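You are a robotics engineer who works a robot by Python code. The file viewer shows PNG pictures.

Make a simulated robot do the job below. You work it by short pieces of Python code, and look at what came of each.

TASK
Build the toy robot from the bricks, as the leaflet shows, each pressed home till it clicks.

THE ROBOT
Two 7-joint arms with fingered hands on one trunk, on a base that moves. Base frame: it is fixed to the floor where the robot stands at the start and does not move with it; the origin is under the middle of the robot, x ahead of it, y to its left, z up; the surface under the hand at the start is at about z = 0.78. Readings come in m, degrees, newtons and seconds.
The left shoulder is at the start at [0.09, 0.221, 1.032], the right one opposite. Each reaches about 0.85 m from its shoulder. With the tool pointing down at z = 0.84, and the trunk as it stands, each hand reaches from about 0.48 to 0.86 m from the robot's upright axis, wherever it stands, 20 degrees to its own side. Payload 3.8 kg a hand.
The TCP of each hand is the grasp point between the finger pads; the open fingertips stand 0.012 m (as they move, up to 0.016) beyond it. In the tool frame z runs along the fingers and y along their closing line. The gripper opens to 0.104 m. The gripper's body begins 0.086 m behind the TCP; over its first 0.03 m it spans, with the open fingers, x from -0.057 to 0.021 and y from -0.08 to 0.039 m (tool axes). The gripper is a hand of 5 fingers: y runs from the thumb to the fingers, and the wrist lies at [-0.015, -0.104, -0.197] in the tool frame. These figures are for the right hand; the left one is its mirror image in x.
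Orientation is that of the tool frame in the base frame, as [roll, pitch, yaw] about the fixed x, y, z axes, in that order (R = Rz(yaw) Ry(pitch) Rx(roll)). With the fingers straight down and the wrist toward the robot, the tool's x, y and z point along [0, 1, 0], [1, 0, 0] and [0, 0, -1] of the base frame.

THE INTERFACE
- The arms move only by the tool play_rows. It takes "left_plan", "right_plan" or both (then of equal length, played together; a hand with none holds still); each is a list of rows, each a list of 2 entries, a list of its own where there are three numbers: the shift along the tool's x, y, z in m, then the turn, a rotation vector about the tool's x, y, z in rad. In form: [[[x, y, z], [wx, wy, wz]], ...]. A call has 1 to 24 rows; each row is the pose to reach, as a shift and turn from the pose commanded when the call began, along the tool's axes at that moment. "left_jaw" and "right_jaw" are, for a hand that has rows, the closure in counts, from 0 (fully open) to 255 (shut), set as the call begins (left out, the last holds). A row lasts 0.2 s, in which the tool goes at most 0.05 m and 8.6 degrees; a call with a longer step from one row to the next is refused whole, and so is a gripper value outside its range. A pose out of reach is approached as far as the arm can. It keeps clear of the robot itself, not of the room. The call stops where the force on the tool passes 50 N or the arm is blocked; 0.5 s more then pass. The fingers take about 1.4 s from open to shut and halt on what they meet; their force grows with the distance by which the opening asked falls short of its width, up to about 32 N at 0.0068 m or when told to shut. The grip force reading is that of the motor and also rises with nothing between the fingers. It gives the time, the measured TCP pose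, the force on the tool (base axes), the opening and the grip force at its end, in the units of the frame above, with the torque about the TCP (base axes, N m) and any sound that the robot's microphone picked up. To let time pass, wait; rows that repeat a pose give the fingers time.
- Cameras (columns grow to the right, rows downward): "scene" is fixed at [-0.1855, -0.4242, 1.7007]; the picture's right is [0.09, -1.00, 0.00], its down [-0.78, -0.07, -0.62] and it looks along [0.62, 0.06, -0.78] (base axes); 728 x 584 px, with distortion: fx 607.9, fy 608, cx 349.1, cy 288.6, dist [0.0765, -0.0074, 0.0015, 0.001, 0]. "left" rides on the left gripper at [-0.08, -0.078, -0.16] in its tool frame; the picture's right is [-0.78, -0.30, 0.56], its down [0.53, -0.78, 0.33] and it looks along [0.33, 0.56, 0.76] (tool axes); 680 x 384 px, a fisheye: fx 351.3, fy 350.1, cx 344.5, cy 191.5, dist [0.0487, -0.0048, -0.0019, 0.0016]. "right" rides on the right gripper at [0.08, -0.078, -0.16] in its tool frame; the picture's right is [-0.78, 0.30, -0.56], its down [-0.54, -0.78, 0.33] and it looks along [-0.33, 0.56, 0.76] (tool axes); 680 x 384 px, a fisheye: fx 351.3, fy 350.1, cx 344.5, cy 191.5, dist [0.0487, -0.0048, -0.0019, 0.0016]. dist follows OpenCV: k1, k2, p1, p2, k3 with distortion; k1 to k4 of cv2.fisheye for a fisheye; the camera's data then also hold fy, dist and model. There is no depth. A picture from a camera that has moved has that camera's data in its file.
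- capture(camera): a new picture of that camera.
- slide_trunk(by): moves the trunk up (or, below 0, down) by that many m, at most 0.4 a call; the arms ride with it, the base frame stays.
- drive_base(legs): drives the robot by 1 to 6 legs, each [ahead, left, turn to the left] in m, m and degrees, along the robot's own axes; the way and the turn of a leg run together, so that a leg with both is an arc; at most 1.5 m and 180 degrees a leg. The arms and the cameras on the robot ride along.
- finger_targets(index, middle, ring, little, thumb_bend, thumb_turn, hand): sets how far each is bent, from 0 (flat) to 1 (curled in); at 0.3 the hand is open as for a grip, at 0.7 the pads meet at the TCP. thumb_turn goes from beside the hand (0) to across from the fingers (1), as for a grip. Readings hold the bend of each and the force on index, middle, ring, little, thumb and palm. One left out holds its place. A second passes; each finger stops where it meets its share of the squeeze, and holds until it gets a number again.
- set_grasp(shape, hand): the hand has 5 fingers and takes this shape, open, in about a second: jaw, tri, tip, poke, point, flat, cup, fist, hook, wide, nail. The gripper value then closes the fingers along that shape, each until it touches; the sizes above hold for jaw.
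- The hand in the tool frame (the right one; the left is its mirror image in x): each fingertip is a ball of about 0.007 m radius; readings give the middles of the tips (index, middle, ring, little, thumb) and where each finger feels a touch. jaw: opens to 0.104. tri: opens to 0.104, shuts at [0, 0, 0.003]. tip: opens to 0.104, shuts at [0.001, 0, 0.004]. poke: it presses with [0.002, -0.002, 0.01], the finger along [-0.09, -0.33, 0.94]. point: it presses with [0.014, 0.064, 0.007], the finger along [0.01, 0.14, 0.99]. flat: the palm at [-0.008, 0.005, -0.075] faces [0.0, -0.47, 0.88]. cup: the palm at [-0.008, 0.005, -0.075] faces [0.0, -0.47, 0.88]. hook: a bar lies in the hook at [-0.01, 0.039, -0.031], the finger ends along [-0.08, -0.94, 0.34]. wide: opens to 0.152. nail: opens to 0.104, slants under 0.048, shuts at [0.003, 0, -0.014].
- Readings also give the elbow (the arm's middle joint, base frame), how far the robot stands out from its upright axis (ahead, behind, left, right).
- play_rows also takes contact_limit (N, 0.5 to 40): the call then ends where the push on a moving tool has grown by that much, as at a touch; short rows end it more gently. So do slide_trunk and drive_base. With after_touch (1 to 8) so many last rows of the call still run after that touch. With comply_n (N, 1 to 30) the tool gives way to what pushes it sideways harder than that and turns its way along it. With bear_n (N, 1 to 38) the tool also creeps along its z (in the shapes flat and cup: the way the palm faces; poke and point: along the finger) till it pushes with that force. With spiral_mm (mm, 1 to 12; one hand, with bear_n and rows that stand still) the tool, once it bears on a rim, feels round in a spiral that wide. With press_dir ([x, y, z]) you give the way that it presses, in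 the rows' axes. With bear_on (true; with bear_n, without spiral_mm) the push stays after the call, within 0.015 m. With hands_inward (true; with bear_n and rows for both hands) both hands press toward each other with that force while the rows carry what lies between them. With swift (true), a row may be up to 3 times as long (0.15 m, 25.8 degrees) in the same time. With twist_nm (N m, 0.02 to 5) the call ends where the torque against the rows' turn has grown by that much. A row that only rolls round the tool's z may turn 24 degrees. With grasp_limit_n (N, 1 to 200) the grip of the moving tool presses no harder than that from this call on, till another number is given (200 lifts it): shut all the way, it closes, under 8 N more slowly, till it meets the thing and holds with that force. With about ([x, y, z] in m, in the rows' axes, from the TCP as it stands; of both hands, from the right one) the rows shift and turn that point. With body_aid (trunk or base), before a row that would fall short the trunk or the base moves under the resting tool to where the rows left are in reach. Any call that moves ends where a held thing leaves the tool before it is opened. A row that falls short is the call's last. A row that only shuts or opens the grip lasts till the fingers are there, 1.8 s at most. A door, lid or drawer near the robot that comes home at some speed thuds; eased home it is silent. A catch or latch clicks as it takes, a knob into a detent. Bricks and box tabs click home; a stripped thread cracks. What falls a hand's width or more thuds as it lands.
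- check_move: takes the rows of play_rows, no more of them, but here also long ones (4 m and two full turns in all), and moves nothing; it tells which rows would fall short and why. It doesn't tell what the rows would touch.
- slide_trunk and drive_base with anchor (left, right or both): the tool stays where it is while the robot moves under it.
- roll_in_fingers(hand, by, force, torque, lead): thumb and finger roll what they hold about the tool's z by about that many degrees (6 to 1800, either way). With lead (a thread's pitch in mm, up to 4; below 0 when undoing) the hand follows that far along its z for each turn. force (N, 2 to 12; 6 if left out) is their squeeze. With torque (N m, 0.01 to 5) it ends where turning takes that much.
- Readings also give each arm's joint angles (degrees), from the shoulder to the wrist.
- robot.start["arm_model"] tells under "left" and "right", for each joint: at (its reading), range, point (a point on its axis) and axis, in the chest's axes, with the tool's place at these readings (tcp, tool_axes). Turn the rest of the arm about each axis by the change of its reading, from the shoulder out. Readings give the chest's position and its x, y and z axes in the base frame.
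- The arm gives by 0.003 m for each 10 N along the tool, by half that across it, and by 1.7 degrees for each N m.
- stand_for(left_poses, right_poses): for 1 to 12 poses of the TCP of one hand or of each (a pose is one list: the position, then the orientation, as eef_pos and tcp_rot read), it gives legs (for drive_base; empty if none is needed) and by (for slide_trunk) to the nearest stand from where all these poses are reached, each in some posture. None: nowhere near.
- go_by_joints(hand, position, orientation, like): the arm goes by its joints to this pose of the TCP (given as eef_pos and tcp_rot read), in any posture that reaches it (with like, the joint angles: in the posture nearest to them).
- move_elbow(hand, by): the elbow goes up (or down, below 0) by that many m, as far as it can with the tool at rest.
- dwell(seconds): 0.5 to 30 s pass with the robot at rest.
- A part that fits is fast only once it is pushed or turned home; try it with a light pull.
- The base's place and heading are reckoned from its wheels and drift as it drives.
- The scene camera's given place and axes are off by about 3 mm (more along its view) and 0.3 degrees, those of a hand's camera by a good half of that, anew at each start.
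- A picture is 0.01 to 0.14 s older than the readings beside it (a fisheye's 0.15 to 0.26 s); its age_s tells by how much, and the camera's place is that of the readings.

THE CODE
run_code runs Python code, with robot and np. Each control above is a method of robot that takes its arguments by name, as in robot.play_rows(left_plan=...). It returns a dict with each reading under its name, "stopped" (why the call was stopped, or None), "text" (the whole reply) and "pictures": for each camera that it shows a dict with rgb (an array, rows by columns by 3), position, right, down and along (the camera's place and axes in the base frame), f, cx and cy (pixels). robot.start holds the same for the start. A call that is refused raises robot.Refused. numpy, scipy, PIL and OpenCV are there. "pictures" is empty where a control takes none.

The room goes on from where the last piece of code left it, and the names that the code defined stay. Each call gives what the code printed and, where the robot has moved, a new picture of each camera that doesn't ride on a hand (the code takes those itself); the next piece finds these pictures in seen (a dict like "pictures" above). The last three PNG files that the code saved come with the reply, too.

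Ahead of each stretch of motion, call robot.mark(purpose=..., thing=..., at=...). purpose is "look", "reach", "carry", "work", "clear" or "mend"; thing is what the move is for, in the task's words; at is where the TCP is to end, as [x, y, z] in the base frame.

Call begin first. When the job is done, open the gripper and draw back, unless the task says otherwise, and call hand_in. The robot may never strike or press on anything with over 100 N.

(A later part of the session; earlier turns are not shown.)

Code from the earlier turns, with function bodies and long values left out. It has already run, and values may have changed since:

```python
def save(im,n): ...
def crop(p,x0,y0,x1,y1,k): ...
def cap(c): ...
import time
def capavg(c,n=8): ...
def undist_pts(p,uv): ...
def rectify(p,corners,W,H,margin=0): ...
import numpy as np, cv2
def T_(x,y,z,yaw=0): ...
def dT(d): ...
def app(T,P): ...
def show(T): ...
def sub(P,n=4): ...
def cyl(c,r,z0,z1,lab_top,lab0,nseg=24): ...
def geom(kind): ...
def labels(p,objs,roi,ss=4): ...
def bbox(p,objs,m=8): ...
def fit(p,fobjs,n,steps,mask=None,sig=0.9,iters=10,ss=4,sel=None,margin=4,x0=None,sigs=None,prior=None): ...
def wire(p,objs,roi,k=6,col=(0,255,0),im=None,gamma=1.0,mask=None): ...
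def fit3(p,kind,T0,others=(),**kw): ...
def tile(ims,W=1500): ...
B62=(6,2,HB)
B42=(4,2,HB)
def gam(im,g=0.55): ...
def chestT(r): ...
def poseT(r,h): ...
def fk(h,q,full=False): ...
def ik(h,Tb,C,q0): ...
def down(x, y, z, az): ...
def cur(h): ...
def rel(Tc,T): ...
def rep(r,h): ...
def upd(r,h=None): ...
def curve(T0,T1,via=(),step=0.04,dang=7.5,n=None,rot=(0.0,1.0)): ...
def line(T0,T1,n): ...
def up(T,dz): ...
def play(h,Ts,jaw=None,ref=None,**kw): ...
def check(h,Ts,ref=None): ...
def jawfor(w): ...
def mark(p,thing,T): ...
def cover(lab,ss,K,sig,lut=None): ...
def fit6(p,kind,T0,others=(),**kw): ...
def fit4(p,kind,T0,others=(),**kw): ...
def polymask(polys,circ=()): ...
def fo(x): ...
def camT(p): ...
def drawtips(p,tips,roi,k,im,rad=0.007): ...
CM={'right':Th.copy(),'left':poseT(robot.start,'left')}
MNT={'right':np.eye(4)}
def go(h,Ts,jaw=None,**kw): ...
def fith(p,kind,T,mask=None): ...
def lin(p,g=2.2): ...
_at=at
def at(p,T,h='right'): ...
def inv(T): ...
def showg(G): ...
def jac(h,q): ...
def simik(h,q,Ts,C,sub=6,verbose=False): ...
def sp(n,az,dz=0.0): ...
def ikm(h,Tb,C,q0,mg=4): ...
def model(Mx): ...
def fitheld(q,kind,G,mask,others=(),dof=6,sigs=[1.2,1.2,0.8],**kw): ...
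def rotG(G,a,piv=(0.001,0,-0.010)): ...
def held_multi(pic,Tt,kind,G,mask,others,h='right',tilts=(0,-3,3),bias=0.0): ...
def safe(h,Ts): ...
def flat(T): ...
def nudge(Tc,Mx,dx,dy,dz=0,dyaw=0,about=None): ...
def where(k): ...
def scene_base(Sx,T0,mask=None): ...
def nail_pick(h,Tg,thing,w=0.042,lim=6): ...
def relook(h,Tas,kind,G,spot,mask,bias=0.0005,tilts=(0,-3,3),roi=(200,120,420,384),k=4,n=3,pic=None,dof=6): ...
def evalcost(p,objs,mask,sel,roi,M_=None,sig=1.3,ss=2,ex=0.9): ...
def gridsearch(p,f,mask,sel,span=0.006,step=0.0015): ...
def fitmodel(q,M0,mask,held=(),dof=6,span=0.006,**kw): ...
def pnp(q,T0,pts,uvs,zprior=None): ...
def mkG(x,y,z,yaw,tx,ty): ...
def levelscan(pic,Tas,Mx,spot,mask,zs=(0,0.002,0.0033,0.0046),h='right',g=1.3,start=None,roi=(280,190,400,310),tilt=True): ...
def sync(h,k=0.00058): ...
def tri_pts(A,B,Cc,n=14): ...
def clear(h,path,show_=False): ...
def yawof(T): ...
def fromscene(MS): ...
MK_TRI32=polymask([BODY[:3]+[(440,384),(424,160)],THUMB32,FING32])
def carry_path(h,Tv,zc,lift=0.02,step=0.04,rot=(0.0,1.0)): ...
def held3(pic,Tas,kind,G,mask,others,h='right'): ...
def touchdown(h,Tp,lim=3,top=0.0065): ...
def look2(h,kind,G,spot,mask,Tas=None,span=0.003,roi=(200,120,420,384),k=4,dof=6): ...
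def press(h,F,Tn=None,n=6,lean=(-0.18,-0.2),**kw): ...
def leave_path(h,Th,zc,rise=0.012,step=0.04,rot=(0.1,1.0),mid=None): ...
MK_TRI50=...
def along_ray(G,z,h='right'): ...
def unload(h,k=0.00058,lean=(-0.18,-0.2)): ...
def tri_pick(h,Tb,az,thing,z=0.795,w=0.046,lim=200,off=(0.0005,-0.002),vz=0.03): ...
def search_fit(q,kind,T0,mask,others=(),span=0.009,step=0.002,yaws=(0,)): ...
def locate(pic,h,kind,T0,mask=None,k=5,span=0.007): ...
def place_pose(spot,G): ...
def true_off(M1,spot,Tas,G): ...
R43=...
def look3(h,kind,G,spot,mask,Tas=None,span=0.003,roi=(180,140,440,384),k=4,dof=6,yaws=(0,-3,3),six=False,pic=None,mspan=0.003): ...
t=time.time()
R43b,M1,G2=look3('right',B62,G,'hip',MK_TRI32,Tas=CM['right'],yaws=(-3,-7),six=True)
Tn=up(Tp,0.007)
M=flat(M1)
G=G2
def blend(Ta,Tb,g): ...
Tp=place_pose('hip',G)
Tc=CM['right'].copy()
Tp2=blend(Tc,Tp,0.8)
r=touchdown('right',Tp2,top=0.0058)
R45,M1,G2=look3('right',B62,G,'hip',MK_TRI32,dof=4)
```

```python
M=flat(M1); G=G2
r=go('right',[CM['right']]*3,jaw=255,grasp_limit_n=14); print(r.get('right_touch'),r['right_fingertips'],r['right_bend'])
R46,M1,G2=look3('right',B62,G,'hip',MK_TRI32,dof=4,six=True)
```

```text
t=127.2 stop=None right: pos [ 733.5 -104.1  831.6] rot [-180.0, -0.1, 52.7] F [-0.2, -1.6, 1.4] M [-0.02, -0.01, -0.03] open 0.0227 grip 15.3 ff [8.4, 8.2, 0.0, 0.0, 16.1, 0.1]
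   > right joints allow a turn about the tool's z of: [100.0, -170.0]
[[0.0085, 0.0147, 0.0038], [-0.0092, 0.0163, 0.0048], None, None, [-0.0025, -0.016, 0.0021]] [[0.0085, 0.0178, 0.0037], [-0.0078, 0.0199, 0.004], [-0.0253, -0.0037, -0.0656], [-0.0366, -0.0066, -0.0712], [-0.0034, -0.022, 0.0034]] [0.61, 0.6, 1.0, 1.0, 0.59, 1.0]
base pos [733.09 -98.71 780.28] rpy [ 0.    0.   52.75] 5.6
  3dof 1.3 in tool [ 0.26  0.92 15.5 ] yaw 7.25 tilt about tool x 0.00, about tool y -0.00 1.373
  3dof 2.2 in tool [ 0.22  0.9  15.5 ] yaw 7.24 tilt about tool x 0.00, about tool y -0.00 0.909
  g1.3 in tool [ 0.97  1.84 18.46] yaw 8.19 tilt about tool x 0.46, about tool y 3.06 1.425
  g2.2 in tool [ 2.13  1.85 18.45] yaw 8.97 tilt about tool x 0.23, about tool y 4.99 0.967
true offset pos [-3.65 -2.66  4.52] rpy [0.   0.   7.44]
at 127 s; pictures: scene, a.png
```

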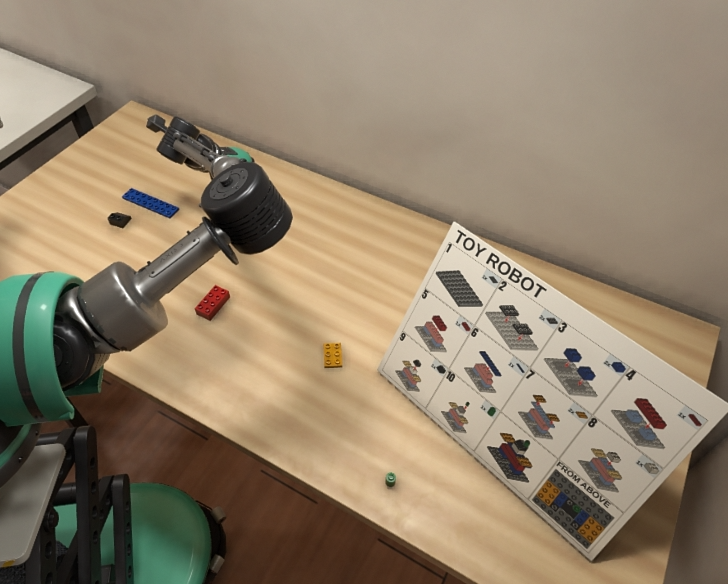

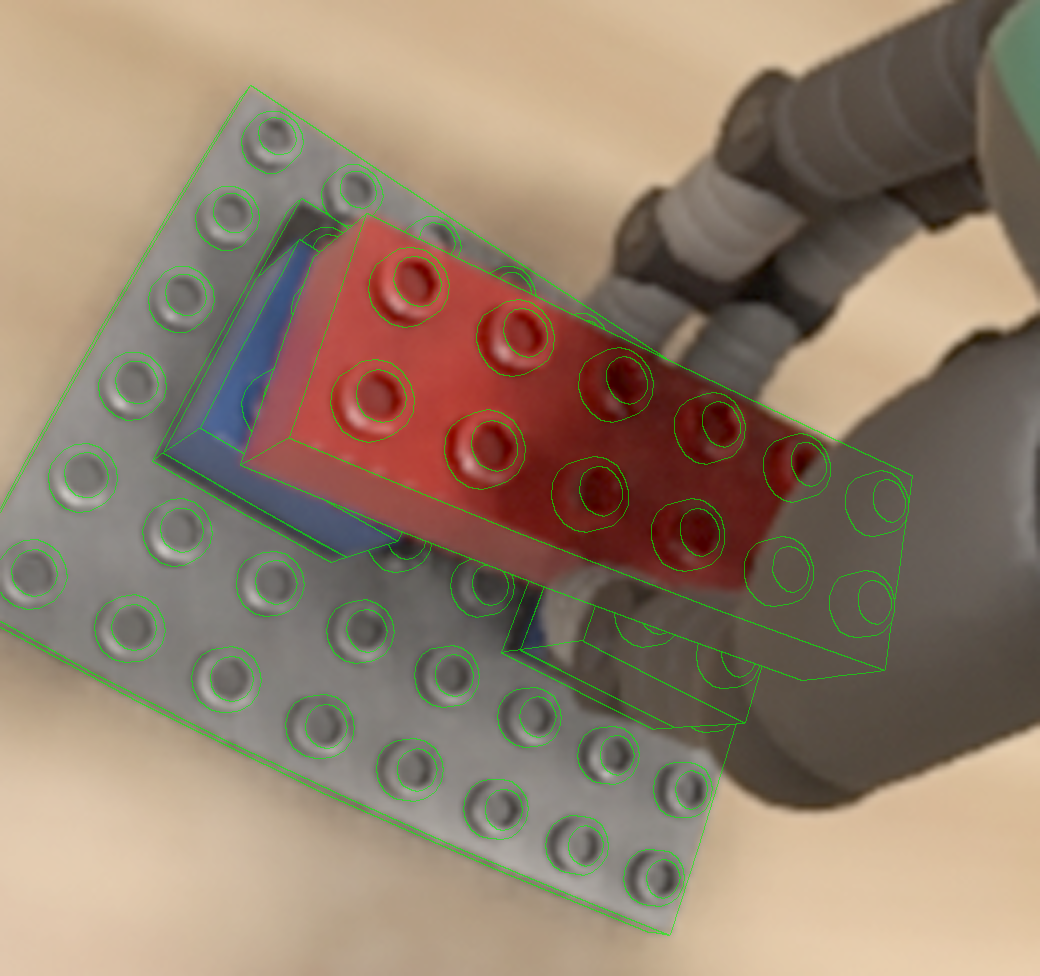

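```python
M=flat(M1); G=G2
mark('mend','red 2x6 brick (hips)',Tp)
Tp=place_pose('hip',G); Tn=up(Tp,0.0068)
r=go('right',[up(CM['right'],0.0025)]+line(up(CM['right'],0.0025),Tn,2)+[Tn,Tn]); print(r.get('right_touch'),r['right_fingertips'],r['right_bend'])
R47,M1,G2=look3('right',B62,G,'hip',MK_TRI32,Tas=CM['right'],dof=4,yaws=(0,-4,4))
```

```text
t=128.3 stop=None right: pos [733.7 -98.7 835.2] rot [-179.8, 0.0, 45.6] F [0.4, 0.2, 0.0] M [-0.01, 0.02, 0.0] open 0.0239 grip 13.5 ff [7.6, 6.1, 0.0, 0.1, 13.8, 0.1]
   > right joints allow a turn about the tool's z of: [90.0, -170.0]
[[0.0091, 0.0129, 0.0043], [-0.0086, 0.0142, 0.0028], None, None, [-0.0011, -0.0167, 0.0032]] [[0.0104, 0.018, 0.0037], [-0.0083, 0.0195, 0.003], [-0.0253, -0.0037, -0.0656], [-0.0366, -0.0066, -0.0712], [-0.002, -0.0215, 0.0029]] [0.61, 0.6, 1.0, 1.0, 0.59, 1.0]
base pos [732.76 -98.01 779.87] rpy [ 0.    0.   53.03] 6.9
  3dof 1.3 in tool [ 1.06  0.13 15.5 ] yaw 6.74 tilt about tool x 0.00, about tool y -0.00 1.367
  3dof 2.2 in tool [ 1.02  0.12 15.5 ] yaw 6.74 tilt about tool x 0.00, about tool y -0.00 0.925
true offset pos [ 0.53 -0.02  7.2 ] rpy [ 0.    0.   -0.78]
at 128 s; pictures: scene, a.png
```

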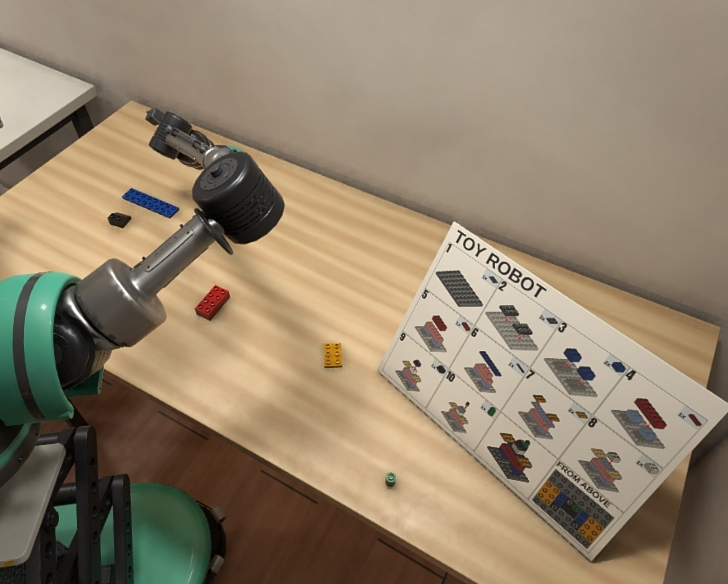

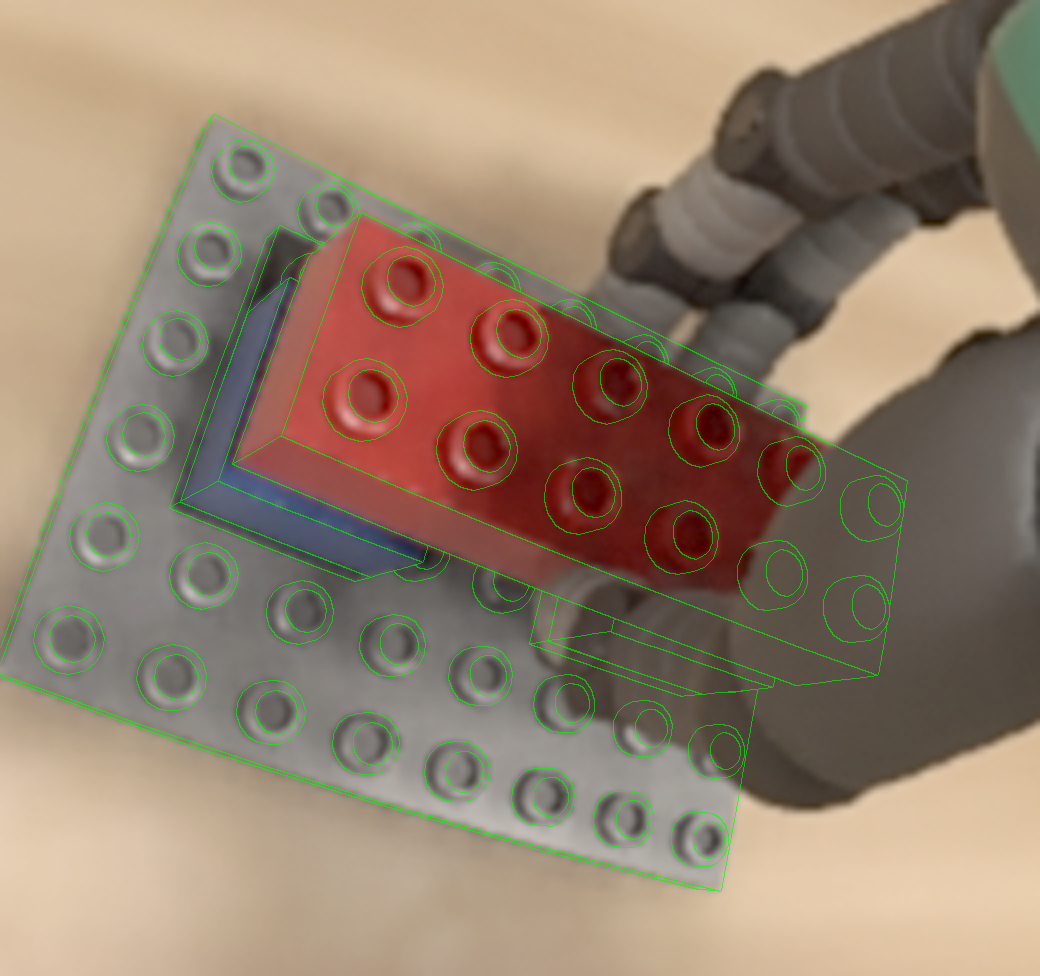

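```python
M=flat(M1); G=G2
mark('work','red 2x6 brick (hips)',Tp)
Tp=place_pose('hip',G)
def setdown(h,Tp,z=0.0008):
    r=go(h,[up(Tp,0.0048),up(Tp,z),up(Tp,z)],contact_limit=8)
    if r['stopped']: CM[h]=Tp.copy(); sync(h)
    print('above home by',round((r[h+'_eef_pos'][2]-Tp[2,3])*1000,1)); return r
r=setdown('right',Tp); print(r['right_fingertips'])
R48,M1,G2=look3('right',B62,G,'hip',MK_TRI32,dof=4,yaws=(0,-3))
```

```text
t=129.1 stop=None right: pos [ 733.8 -100.   832.1] rot [180.0, -0.1, 46.2] F [0.3, -0.4, 4.1] M [0.02, 0.01, 0.03] open 0.0238 grip 13.8 ff [8.7, 6.2, 0.1, 0.1, 14.2, 0.1]
   > right joints allow a turn about the tool's z of: [90.0, -170.0]
above home by 5.4
[[0.0104, 0.018, 0.0037], [-0.0083, 0.0195, 0.003], [-0.0253, -0.0037, -0.0656], [-0.0366, -0.0066, -0.0712], [-0.0005, -0.0221, 0.0037]]
base pos [731.94 -97.96 781.  ] rpy [ 0.    0.   53.24] 7.3
  3dof 1.3 in tool [ 1.78  0.55 15.5 ] yaw 4.62 tilt about tool x 0.00, about tool y -0.00 1.305
  3dof 2.2 in tool [ 1.72  0.63 15.5 ] yaw 4.74 tilt about tool x 0.00, about tool y -0.00 0.877
true offset pos [ 1.1  -1.23  4.3 ] rpy [ 0.    0.   -2.27]
at 129 s; pictures: scene, a.png
```

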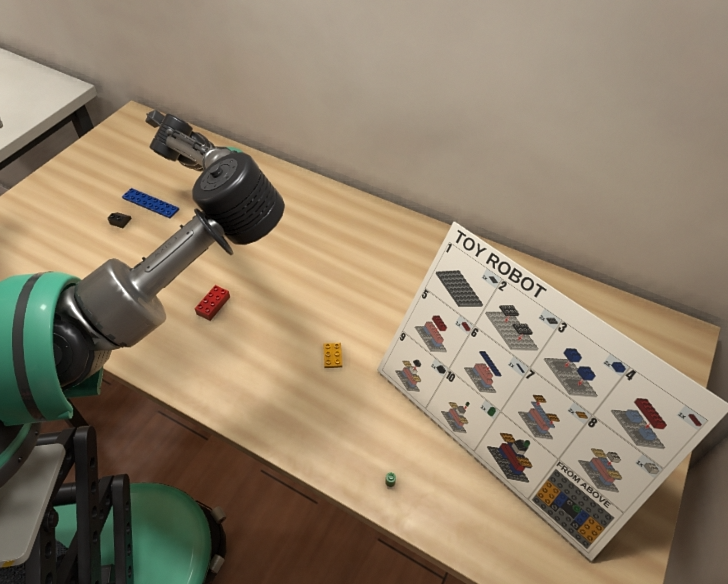

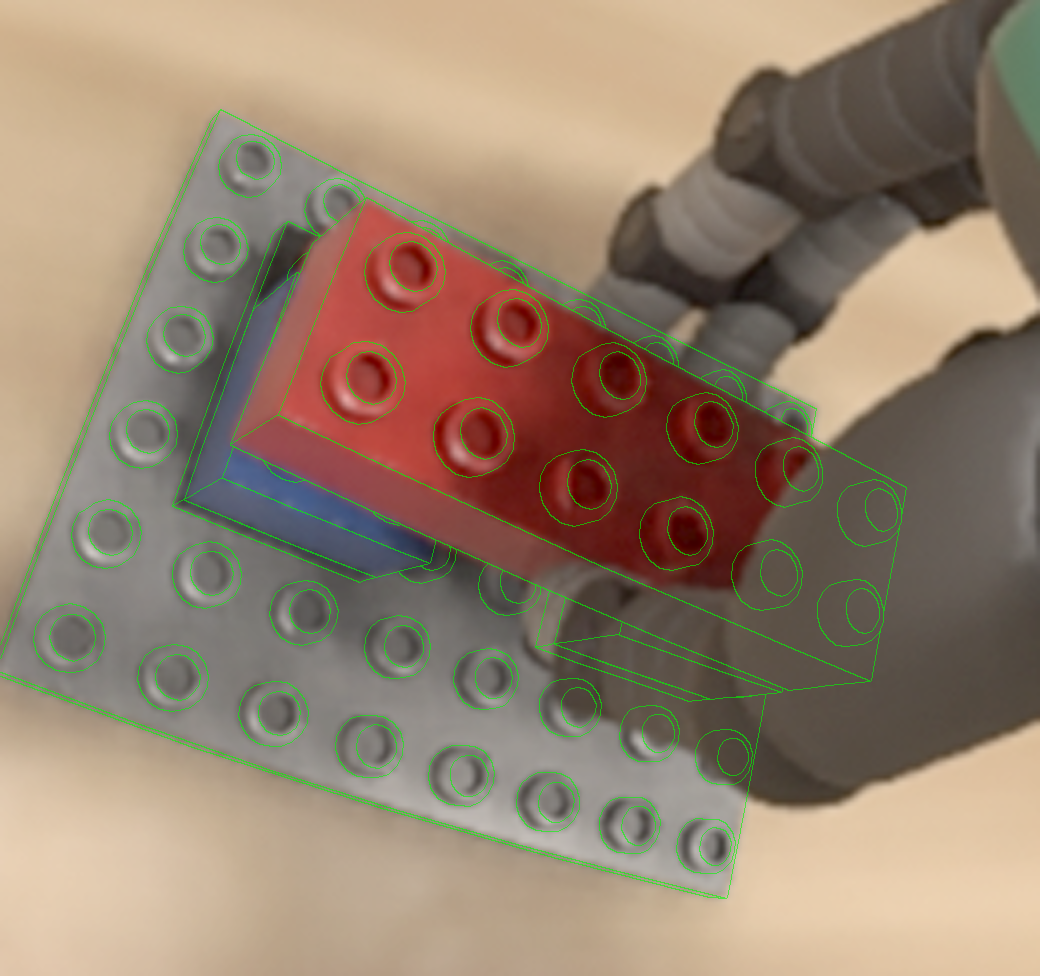

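```python
M=flat(M1); G=G2; HIST=[(120.6,2.17,0.59,4.1),(123.2,4.25,0.66,-1.65),(124.3,3.42,1.17,-1.88),(126.0,0.42,1.55,2.45),(127.0,0.24,0.91,7.25),(128.1,1.04,0.12,6.74),(128.9,1.75,0.59,4.68)]
Gp=mkG(2.9,0.9,15.5,0.8,0,0)
Tp=place_pose('hip',Gp); Tn=up(Tp,0.0075); T1=CM['right'].copy(); T1[2,3]=Tn[2,3]
mark('mend','red 2x6 brick (hips)',Tp)
r=go('right',[T1]+line(T1,Tn,2)+[Tn,Tn]); print(r['right_fingertips'])
R49,M1,G2=look3('right',B62,Gp,'hip',MK_TRI32,Tas=CM['right'],dof=4,yaws=(0,-3,3))
```

```text
t=130.5 stop=None right: pos [ 729.6 -101.3  836.1] rot [-179.8, 0.1, 52.6] F [-0.5, -0.1, 0.0] M [-0.01, -0.04, 0.04] open 0.0238 grip 13.9 ff [8.3, 5.8, 0.0, 0.1, 14.1, 0.1]
   > right joints allow a turn about the tool's z of: [100.0, -170.0]
[[0.0104, 0.018, 0.0037], [-0.0083, 0.0195, 0.003], [-0.0253, -0.0037, -0.0656], [-0.0366, -0.0066, -0.0712], [-0.0005, -0.0221, 0.0037]]
base pos [733.2  -97.65 778.21] rpy [ 0.    0.   52.96] 5.6
  3dof 1.3 in tool [ 2.06  0.31 15.5 ] yaw 4.40 tilt about tool x 0.00, about tool y -0.00 1.427
  3dof 2.2 in tool [ 2.01  0.13 15.5 ] yaw 4.16 tilt about tool x 0.00, about tool y -0.00 0.973
true offset pos [-1.86  1.5  10.28] rpy [0.   0.   3.76]
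at 131 s; pictures: scene, a.png
```

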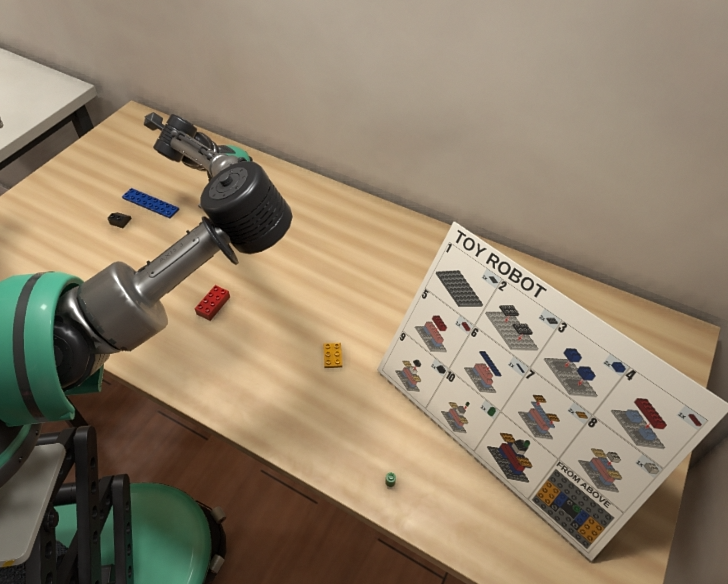

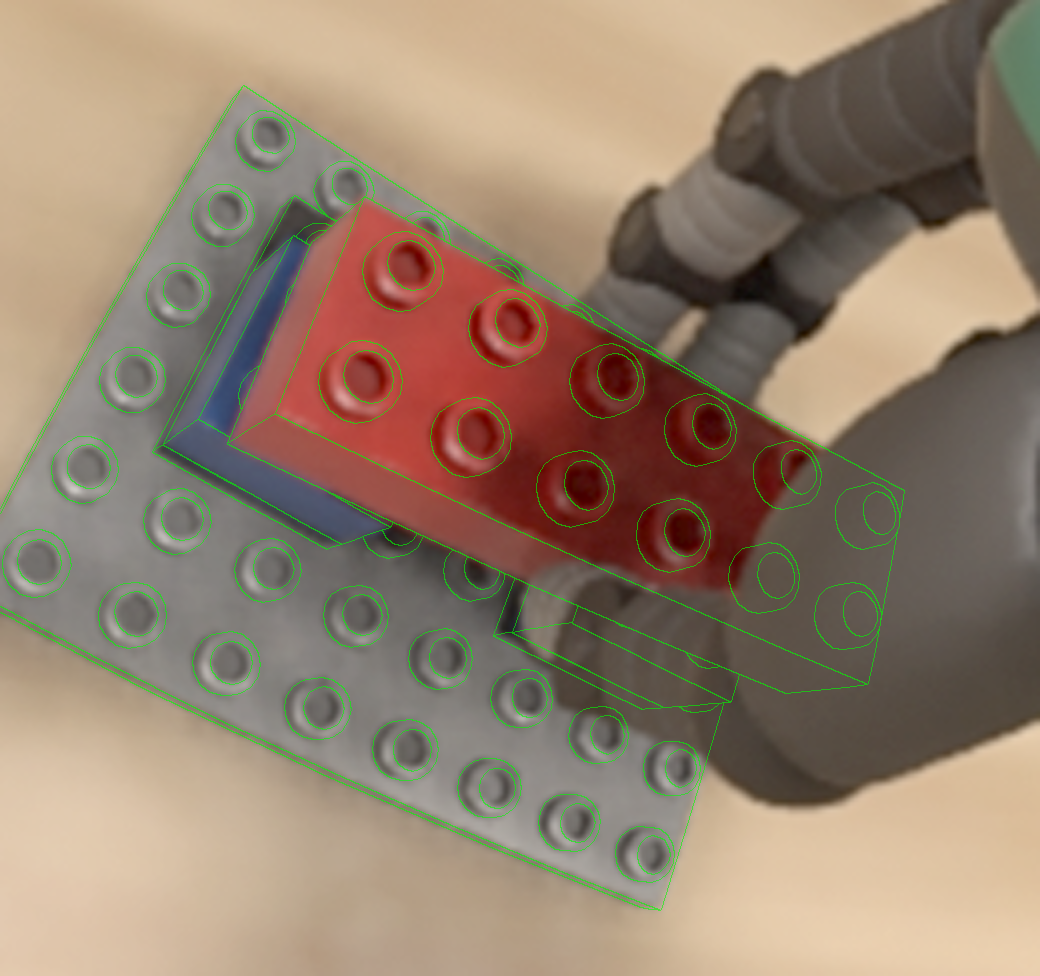

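```python
M=flat(M1); G=G2
Tp=place_pose('hip',G); Tc=CM['right'].copy(); Tc[2,3]=Tp[2,3]; Tn=up(blend(Tc,Tp,0.85),0.0075)
r=go('right',line(CM['right'],Tn,2)+[Tn,Tn]); print(r['right_fingertips'])
R50,M1,G2=look3('right',B62,G,'hip',MK_TRI32,Tas=CM['right'],dof=4,yaws=(0,))
```

```text
t=131.4 stop=None right: pos [731.8 -99.9 833.4] rot [-179.8, 0.0, 49.2] F [0.3, 0.2, -0.3] M [-0.02, 0.01, 0.02] open 0.0238 grip 14.8 ff [8.2, 5.8, 0.1, 0.0, 14.1, 0.1]
   > right joints allow a turn about the tool's z of: [100.0, -170.0]
[[0.0104, 0.018, 0.0037], [-0.0083, 0.0195, 0.003], [-0.0253, -0.0037, -0.0656], [-0.0366, -0.0066, -0.0712], [-0.0005, -0.0221, 0.0037]]
base pos [732.27 -97.49 779.39] rpy [ 0.    0.   53.01] 6.5
  3dof 1.3 in tool [ 2.08  0.53 15.5 ] yaw 4.75 tilt about tool x 0.00, about tool y -0.00 1.417
  3dof 2.2 in tool [ 2.03  0.42 15.5 ] yaw 4.61 tilt about tool x 0.00, about tool y -0.00 0.943
true offset pos [ 0.16 -0.87  6.32] rpy [0.   0.   0.91]
at 131 s; pictures: scene, a.png
```

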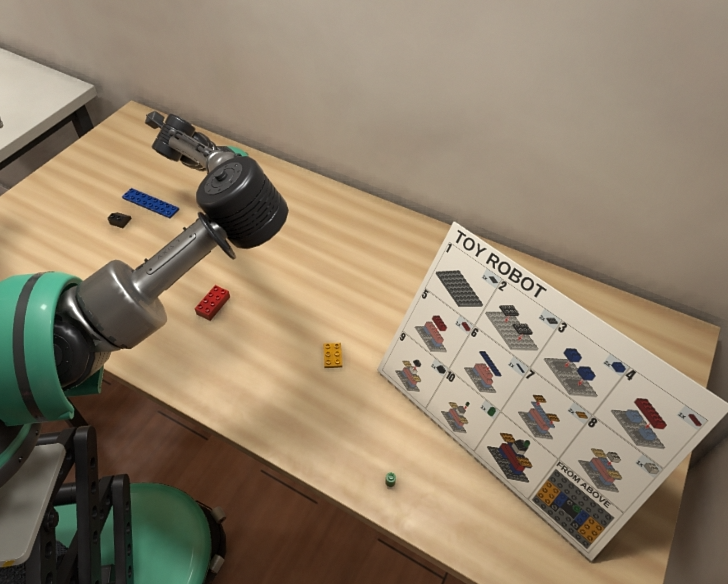

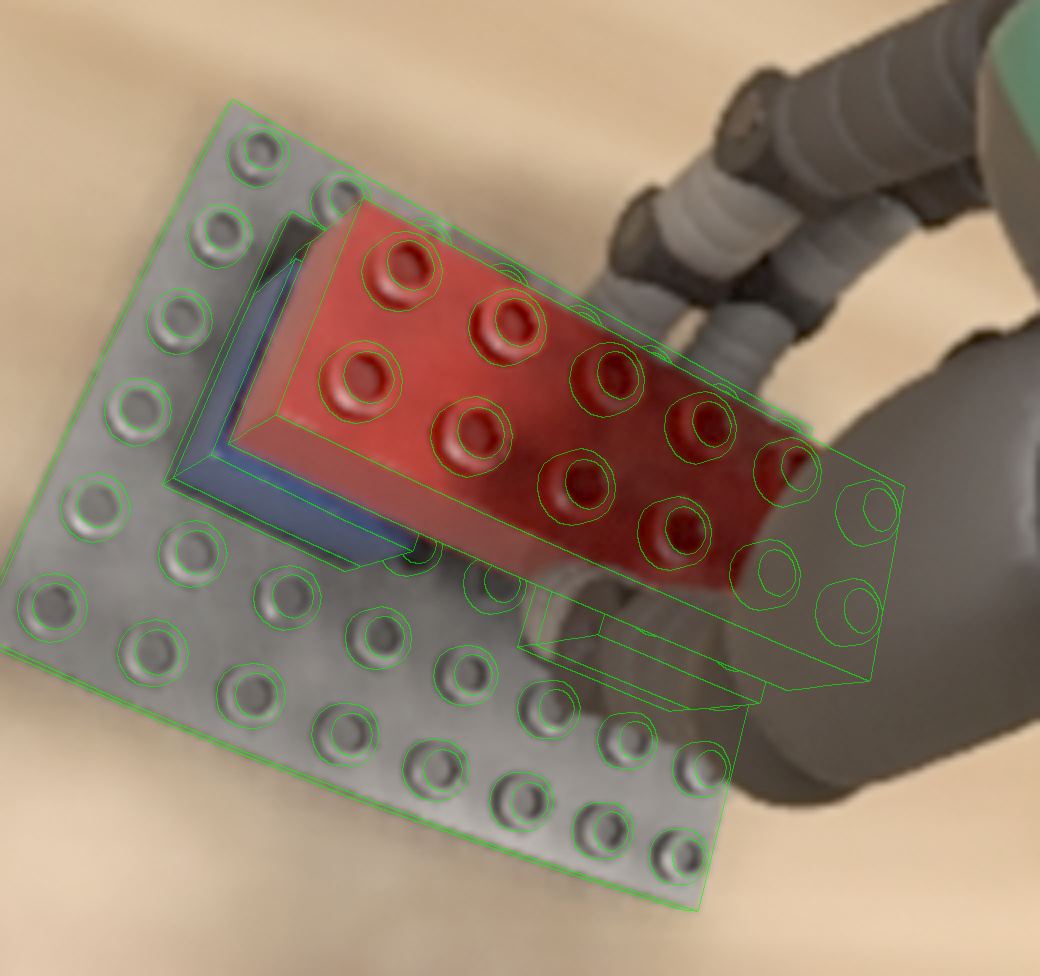

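```python
M=flat(M1); G=G2
mark('work','red 2x6 brick (hips)',Tp)
Tp=nudge(place_pose('hip',G),M,0,0.0002)
r=setdown('right',Tp); print(r['right_fingertips'])
R51,M1,G2=look3('right',B62,G,'hip',MK_TRI32,dof=4,yaws=(0,))
```

```text
t=132.2 stop=None right: pos [731.3 -99.6 831.6] rot [180.0, -0.1, 48.1] F [0.2, 0.1, 3.8] M [0.01, -0.01, 0.01] open 0.0242 grip 13.8 ff [9.0, 5.8, 0.1, 0.1, 14.3, 0.0]
   > right joints allow a turn about the tool's z of: [100.0, -170.0]
above home by 5.4
[[0.0079, 0.0194, 0.0047], [-0.0096, 0.0184, 0.0028], [-0.0253, -0.0037, -0.0656], [-0.0366, -0.0066, -0.0712], [0.0013, -0.0221, 0.0027]]
base pos [732.52 -98.21 780.33] rpy [ 0.    0.   53.13] 6.4
  3dof 1.3 in tool [ 1.91  0.66 15.5 ] yaw 1.18 tilt about tool x 0.00, about tool y -0.00 1.325
  3dof 2.2 in tool [ 1.89  0.51 15.5 ] yaw 1.01 tilt about tool x 0.00, about tool y -0.00 0.87
true offset pos [0.26 0.74 4.47] rpy [ 0.   0.  -3.7]
at 132 s; pictures: scene, a.png
```

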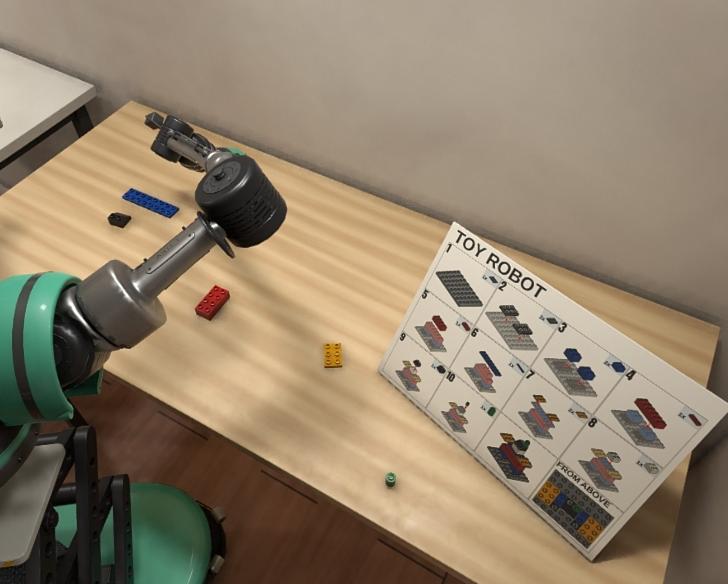

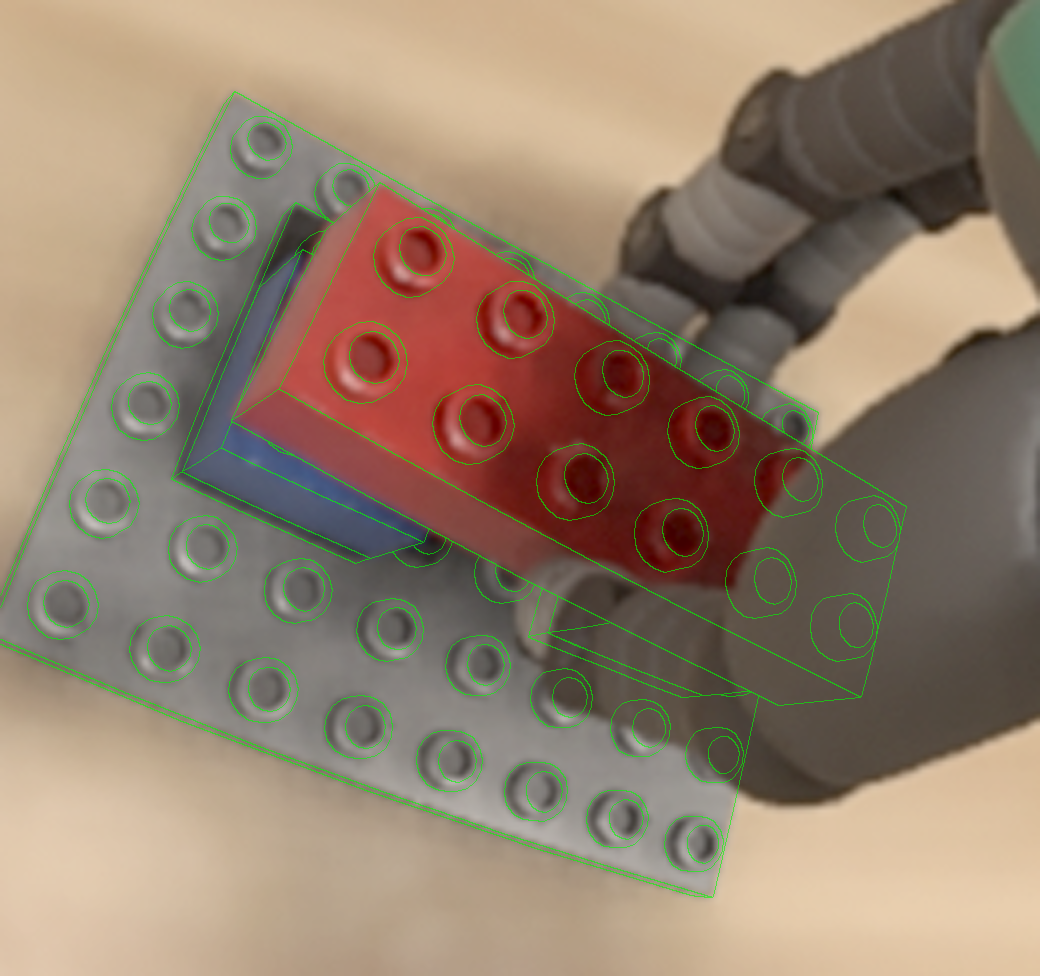

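```python
M=flat(M1); G=G2
def slide(h,D,F=4,over=1.15,n=4):
    c=(CM[h]@G)[:3,3]
    Tn=nudge(CM[h],M,-D[0,3]*over,-D[1,3]*over,0,-yawof(D)*over,about=c)
    r=go(h,line(CM[h],Tn,n)+[Tn,Tn],bear_n=F); CM[h]=Tn.copy(); sync(h); return r
Tas=CM['right'].copy(); Tas[2,3]=cur('right')[2,3]; D=true_off(M1,'hip',Tas,G)
r=slide('right',D); print(r['right_fingertips'])
R52,M1,G2=look3('right',B62,G,'hip',MK_TRI32,dof=4,yaws=(0,-3,3))
```

```text
true offset pos [0.26 0.74 4.47] rpy [ 0.   0.  -3.7]
t=133.7 stop=None right: pos [ 731.8 -100.2  829.3] rot [-179.9, -0.1, 52.5] F [-0.3, 0.3, 3.6] M [0.03, -0.01, -0.07] open 0.0234 grip 14.8 ff [8.8, 5.3, 0.0, 0.0, 14.7, 0.1]
   > right joints allow a turn about the tool's z of: [100.0, -170.0]
   !! commanded pose uncertain
[[0.0089, 0.0182, 0.0046], [-0.0078, 0.0191, 0.0041], [-0.0253, -0.0037, -0.0656], [-0.0366, -0.0066, -0.0712], [0.0001, -0.0224, 0.0031]]
base pos [733.32 -98.32 778.13] rpy [ 0.    0.   53.24] 6.1
  3dof 1.3 in tool [ 2.3   0.76 15.5 ] yaw -0.40 tilt about tool x 0.00, about tool y -0.00 1.422
  3dof 2.2 in tool [ 2.23  0.71 15.5 ] yaw -0.39 tilt about tool x 0.00, about tool y -0.00 0.993
true offset pos [-0.11  0.47  4.37] rpy [ 0.    0.   -1.05]
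at 134 s; pictures: scene, a.png
```

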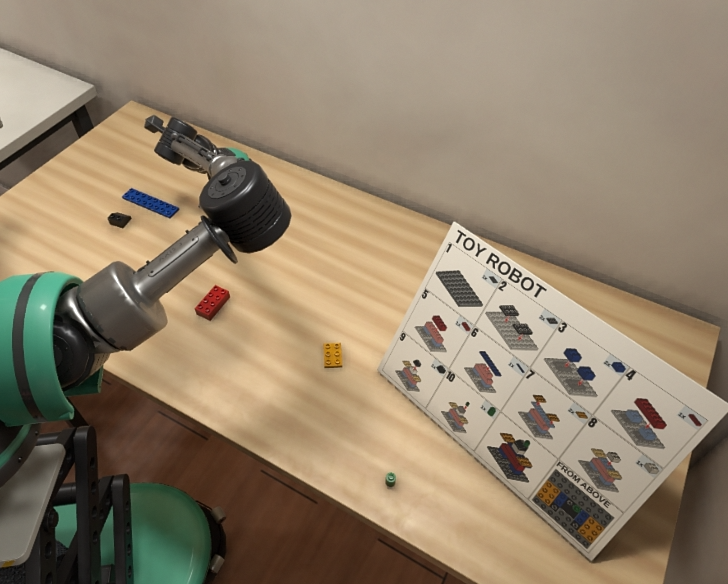

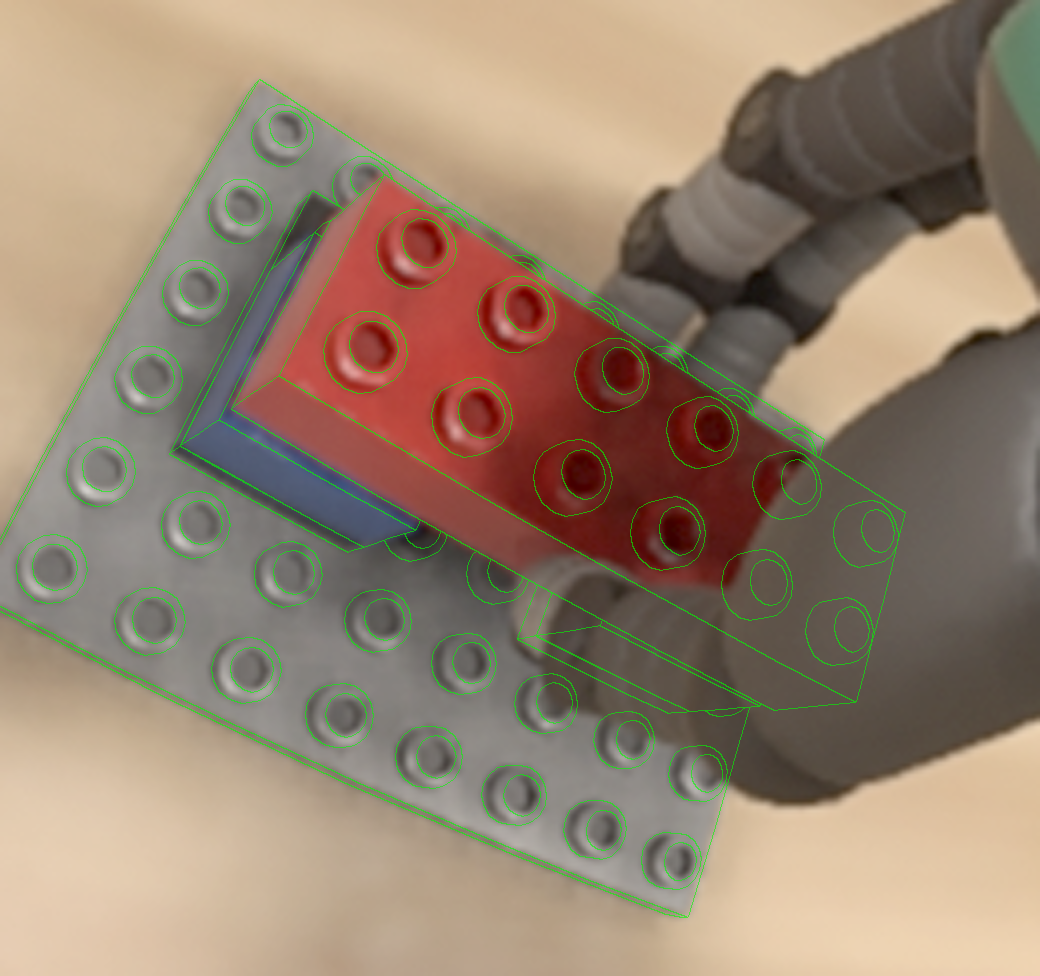

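```python
M=flat(M1); G=G2
Tas=CM['right'].copy(); Tas[2,3]=cur('right')[2,3]; D=true_off(M1,'hip',Tas,G)
r=slide('right',D,F=5,over=1.6,n=2); print(r['right_fingertips'])
R53,M1,G2=look3('right',B62,G,'hip',MK_TRI32,dof=4,yaws=(0,-2,2),six=True)
```

```text
true offset pos [-0.11  0.47  4.37] rpy [ 0.    0.   -1.05]
t=134.6 stop=None right: pos [ 732.3 -100.7  829.2] rot [-179.9, 0.1, 53.9] F [0.2, -0.6, 4.3] M [0.02, -0.04, -0.1] open 0.0233 grip 13.8 ff [9.2, 5.3, 0.1, 0.1, 14.5, 0.0]
   > right joints allow a turn about the tool's z of: [100.0, -170.0]
   !! commanded pose uncertain
[[0.0094, 0.0194, 0.0047], [-0.0078, 0.0191, 0.0041], [-0.0253, -0.0037, -0.0656], [-0.0366, -0.0066, -0.0712], [0.0001, -0.0224, 0.0031]]
base pos [733.42 -99.21 778.51] rpy [ 0.  0. 55.] 5.8
  3dof 1.3 in tool [ 1.79  0.93 15.5 ] yaw 1.22 tilt about tool x 0.00, about tool y -0.00 1.37
  3dof 2.2 in tool [ 1.76  1.02 15.5 ] yaw 1.40 tilt about tool x 0.00, about tool y -0.00 0.915
  g1.3 in tool [ 2.01  1.36 16.62] yaw 1.64 tilt about tool x 0.10, about tool y 1.10 1.39
  g2.2 in tool [ 2.06  1.21 16.96] yaw 1.51 tilt about tool x 0.37, about tool y 1.44 0.922
true offset pos [0.22 0.08 3.89] rpy [0.   0.   0.58]
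at 135 s; pictures: scene, a.png
```

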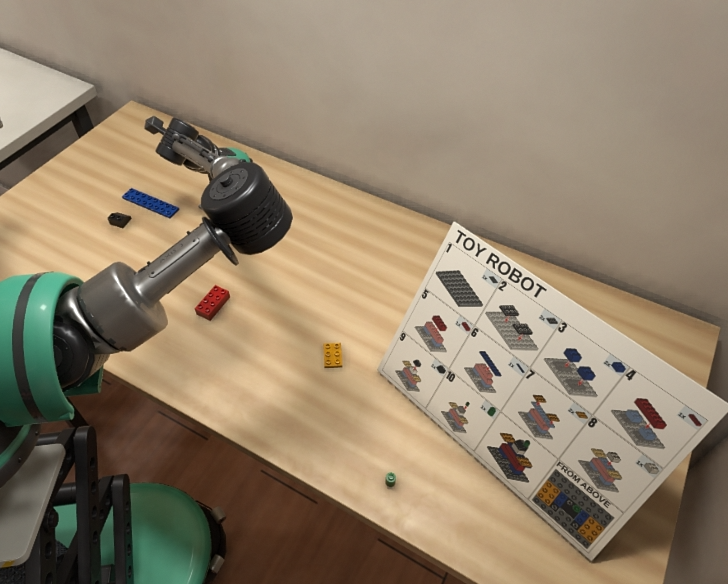

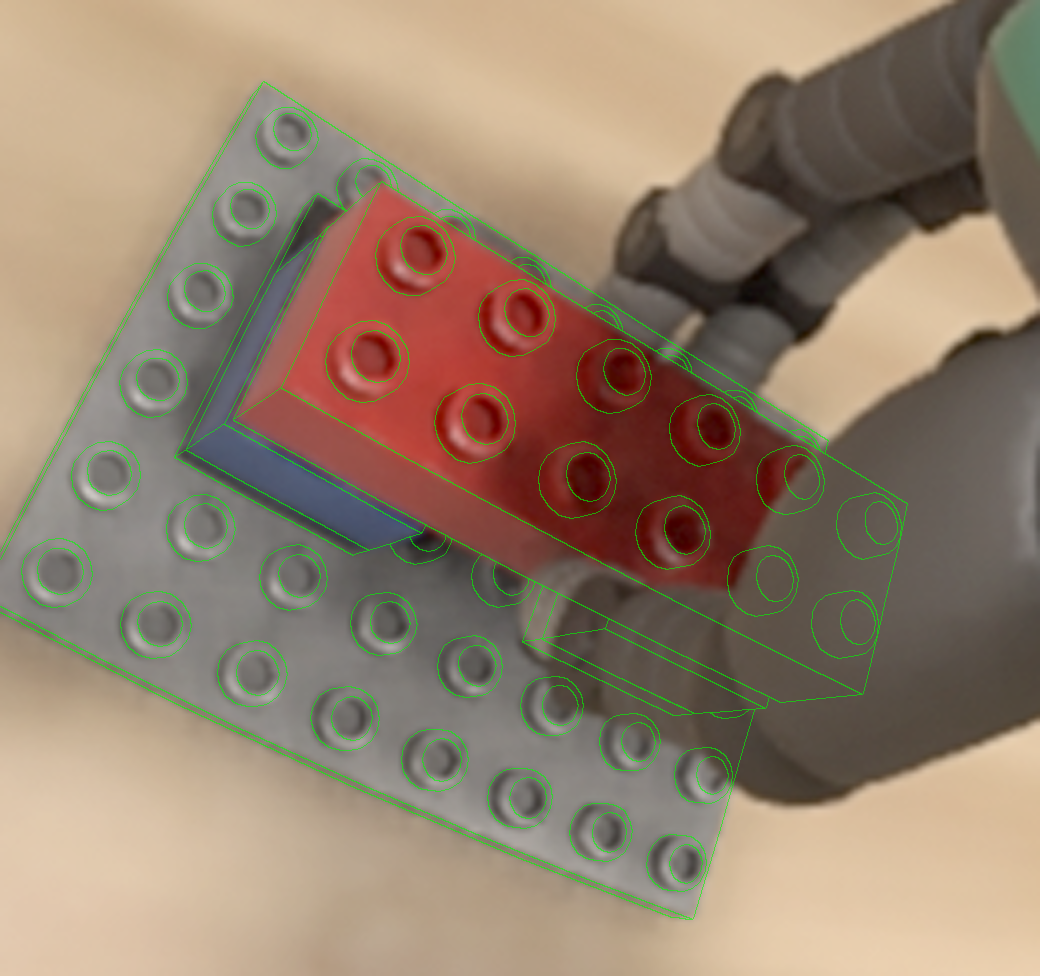

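```python
M=flat(M1); G=G2
r=press('right',28,n=7,jaw=255,grasp_limit_n=24)
R54,M1,G2=look3('right',B62,G,'hip',MK_TRI32,Tas=cur('right'),dof=4,yaws=(0,-3,3),six=True)
```

```text
t=136.2 stop=None right: pos [ 731.2 -101.4  825.8] rot [179.2, -0.8, 54.1] F [2.3, 1.7, 27.1] M [0.04, 0.04, -0.09] open 0.0237 grip 24.1 ff [16.2, 12.1, 0.0, 0.0, 27.8, 0.1]
   > right joints allow a turn about the tool's z of: [110.0, -170.0]
   > heard: click
   !! commanded pose uncertain
[[0.0095, 0.0138, 0.004], [-0.0082, 0.014, 0.0024], None, None, [0.0011, -0.0172, 0.0027]]
base pos [733.48 -99.6  780.57] rpy [ 0.    0.   54.73] 6.0
  3dof 1.3 in tool [ 2.46  1.95 15.5 ] yaw 1.52 tilt about tool x 0.00, about tool y 0.00 1.384
  3dof 2.2 in tool [ 2.46  2.   15.5 ] yaw 1.66 tilt about tool x 0.00, about tool y 0.00 0.971
  g1.3 in tool [ 3.28  1.32 15.03] yaw 1.69 tilt about tool x 0.19, about tool y 1.41 1.391
  g2.2 in tool [ 3.52  1.24 15.33] yaw 1.77 tilt about tool x 0.43, about tool y 1.92 0.992
true offset pos [ 0.16 -0.89 -1.51] rpy [-0.82 -0.78  0.96]
at 136 s; pictures: scene, a.png
```

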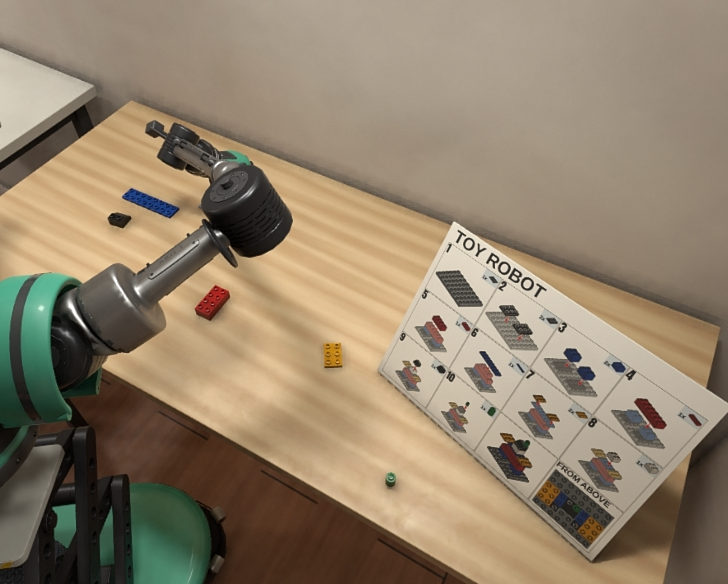

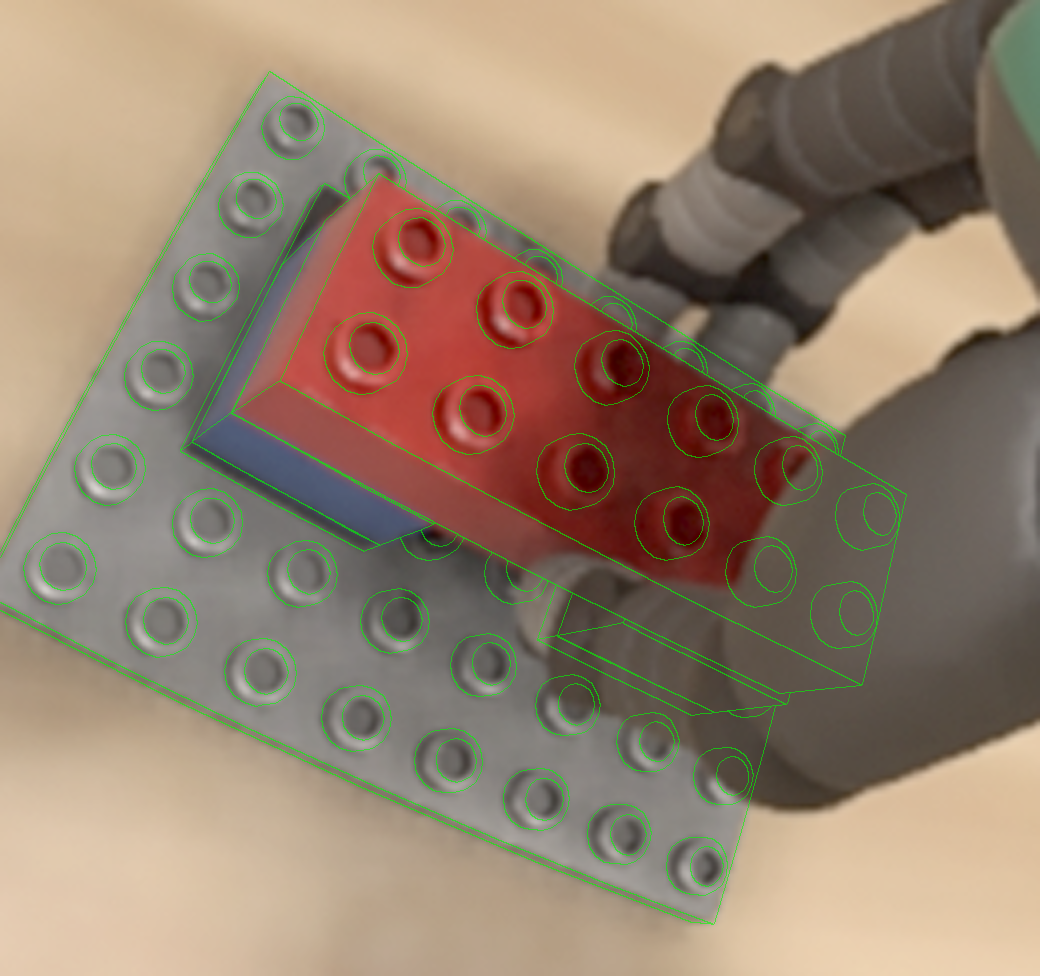

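```python
BUILT=['footL','footR','legR','legL','hip']; M=flat(M1); M[2,3]=0.78
mark('clear','red 2x6 brick (hips)',up(cur('right'),0.03))
unload('right')
Tb=where('red4'); Th=down(Tb[0,3]+0.001,Tb[1,3],0.826,67.1)
path=[CM['right'].copy()]+leave_path('right',Th,0.885,rise=0.02,rot=(0.12,0.97))+[Th]
print(np.round([T[:3,3] for T in path],3).tolist())
if len(path)>24:
    path=[CM['right'].copy(),up(CM['right'],0.004),up(CM['right'],0.02)]+curve(up(CM['right'],0.02),Th,via=[CM['right'][:3,3]+[0,0,0.07],(0.6,-0.105,0.895),Th[:3,3]+[0,0,0.04]],n=18,rot=(0.05,1))+[Th]
if clear('right',path):
    mark('reach','red 2x4 brick (chest)',up(Th,-0.03))
    r=go('right',path,jaw=jawfor(0.048))
    R55=capavg('right',3); save(crop(R55,0,0,680,384,2),'r.png')
    Tb,Tb4=locate(R55,'right',B42,where('red4'),MK_TRI50)
```

```text
t=136.9 stop=None right: pos [ 731.3 -102.3  826.9] rot [179.9, -0.2, 54.0] F [0.9, 0.3, 6.3] M [-0.02, -0.04, -0.1] open 0.023 grip 24.1 ff [14.7, 10.2, 0.0, 0.1, 24.3, 0.0]
   > right joints allow a turn about the tool's z of: [110.0, -170.0]
[[0.732, -0.101, 0.825], [0.732, -0.101, 0.826], [0.732, -0.101, 0.845], [0.731, -0.101, 0.847], [0.731, -0.101, 0.853], [0.726, -0.101, 0.863], [0.715, -0.101, 0.873], [0.699, -0.102, 0.88], [0.682, -0.103, 0.884], [0.664, -0.103, 0.886], [0.646, -0.104, 0.887], [0.629, -0.104, 0.886], [0.611, -0.105, 0.885], [0.593, -0.106, 0.884], [0.576, -0.106, 0.882], [0.558, -0.107, 0.879], [0.541, -0.107, 0.876], [0.524, -0.108, 0.871], [0.507, -0.109, 0.864], [0.492, -0.109, 0.855], [0.482, -0.11, 0.844], [0.478, -0.11, 0.834], [0.477, -0.11, 0.828], [0.477, -0.11, 0.826], [0.477, -0.11, 0.826]]
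22 rows; leaflet 0.147 table 0.004 short 0.0 end q [-14.  42.  53. 133.  94. -98. -43.]
at 137 s; pictures: scene
```

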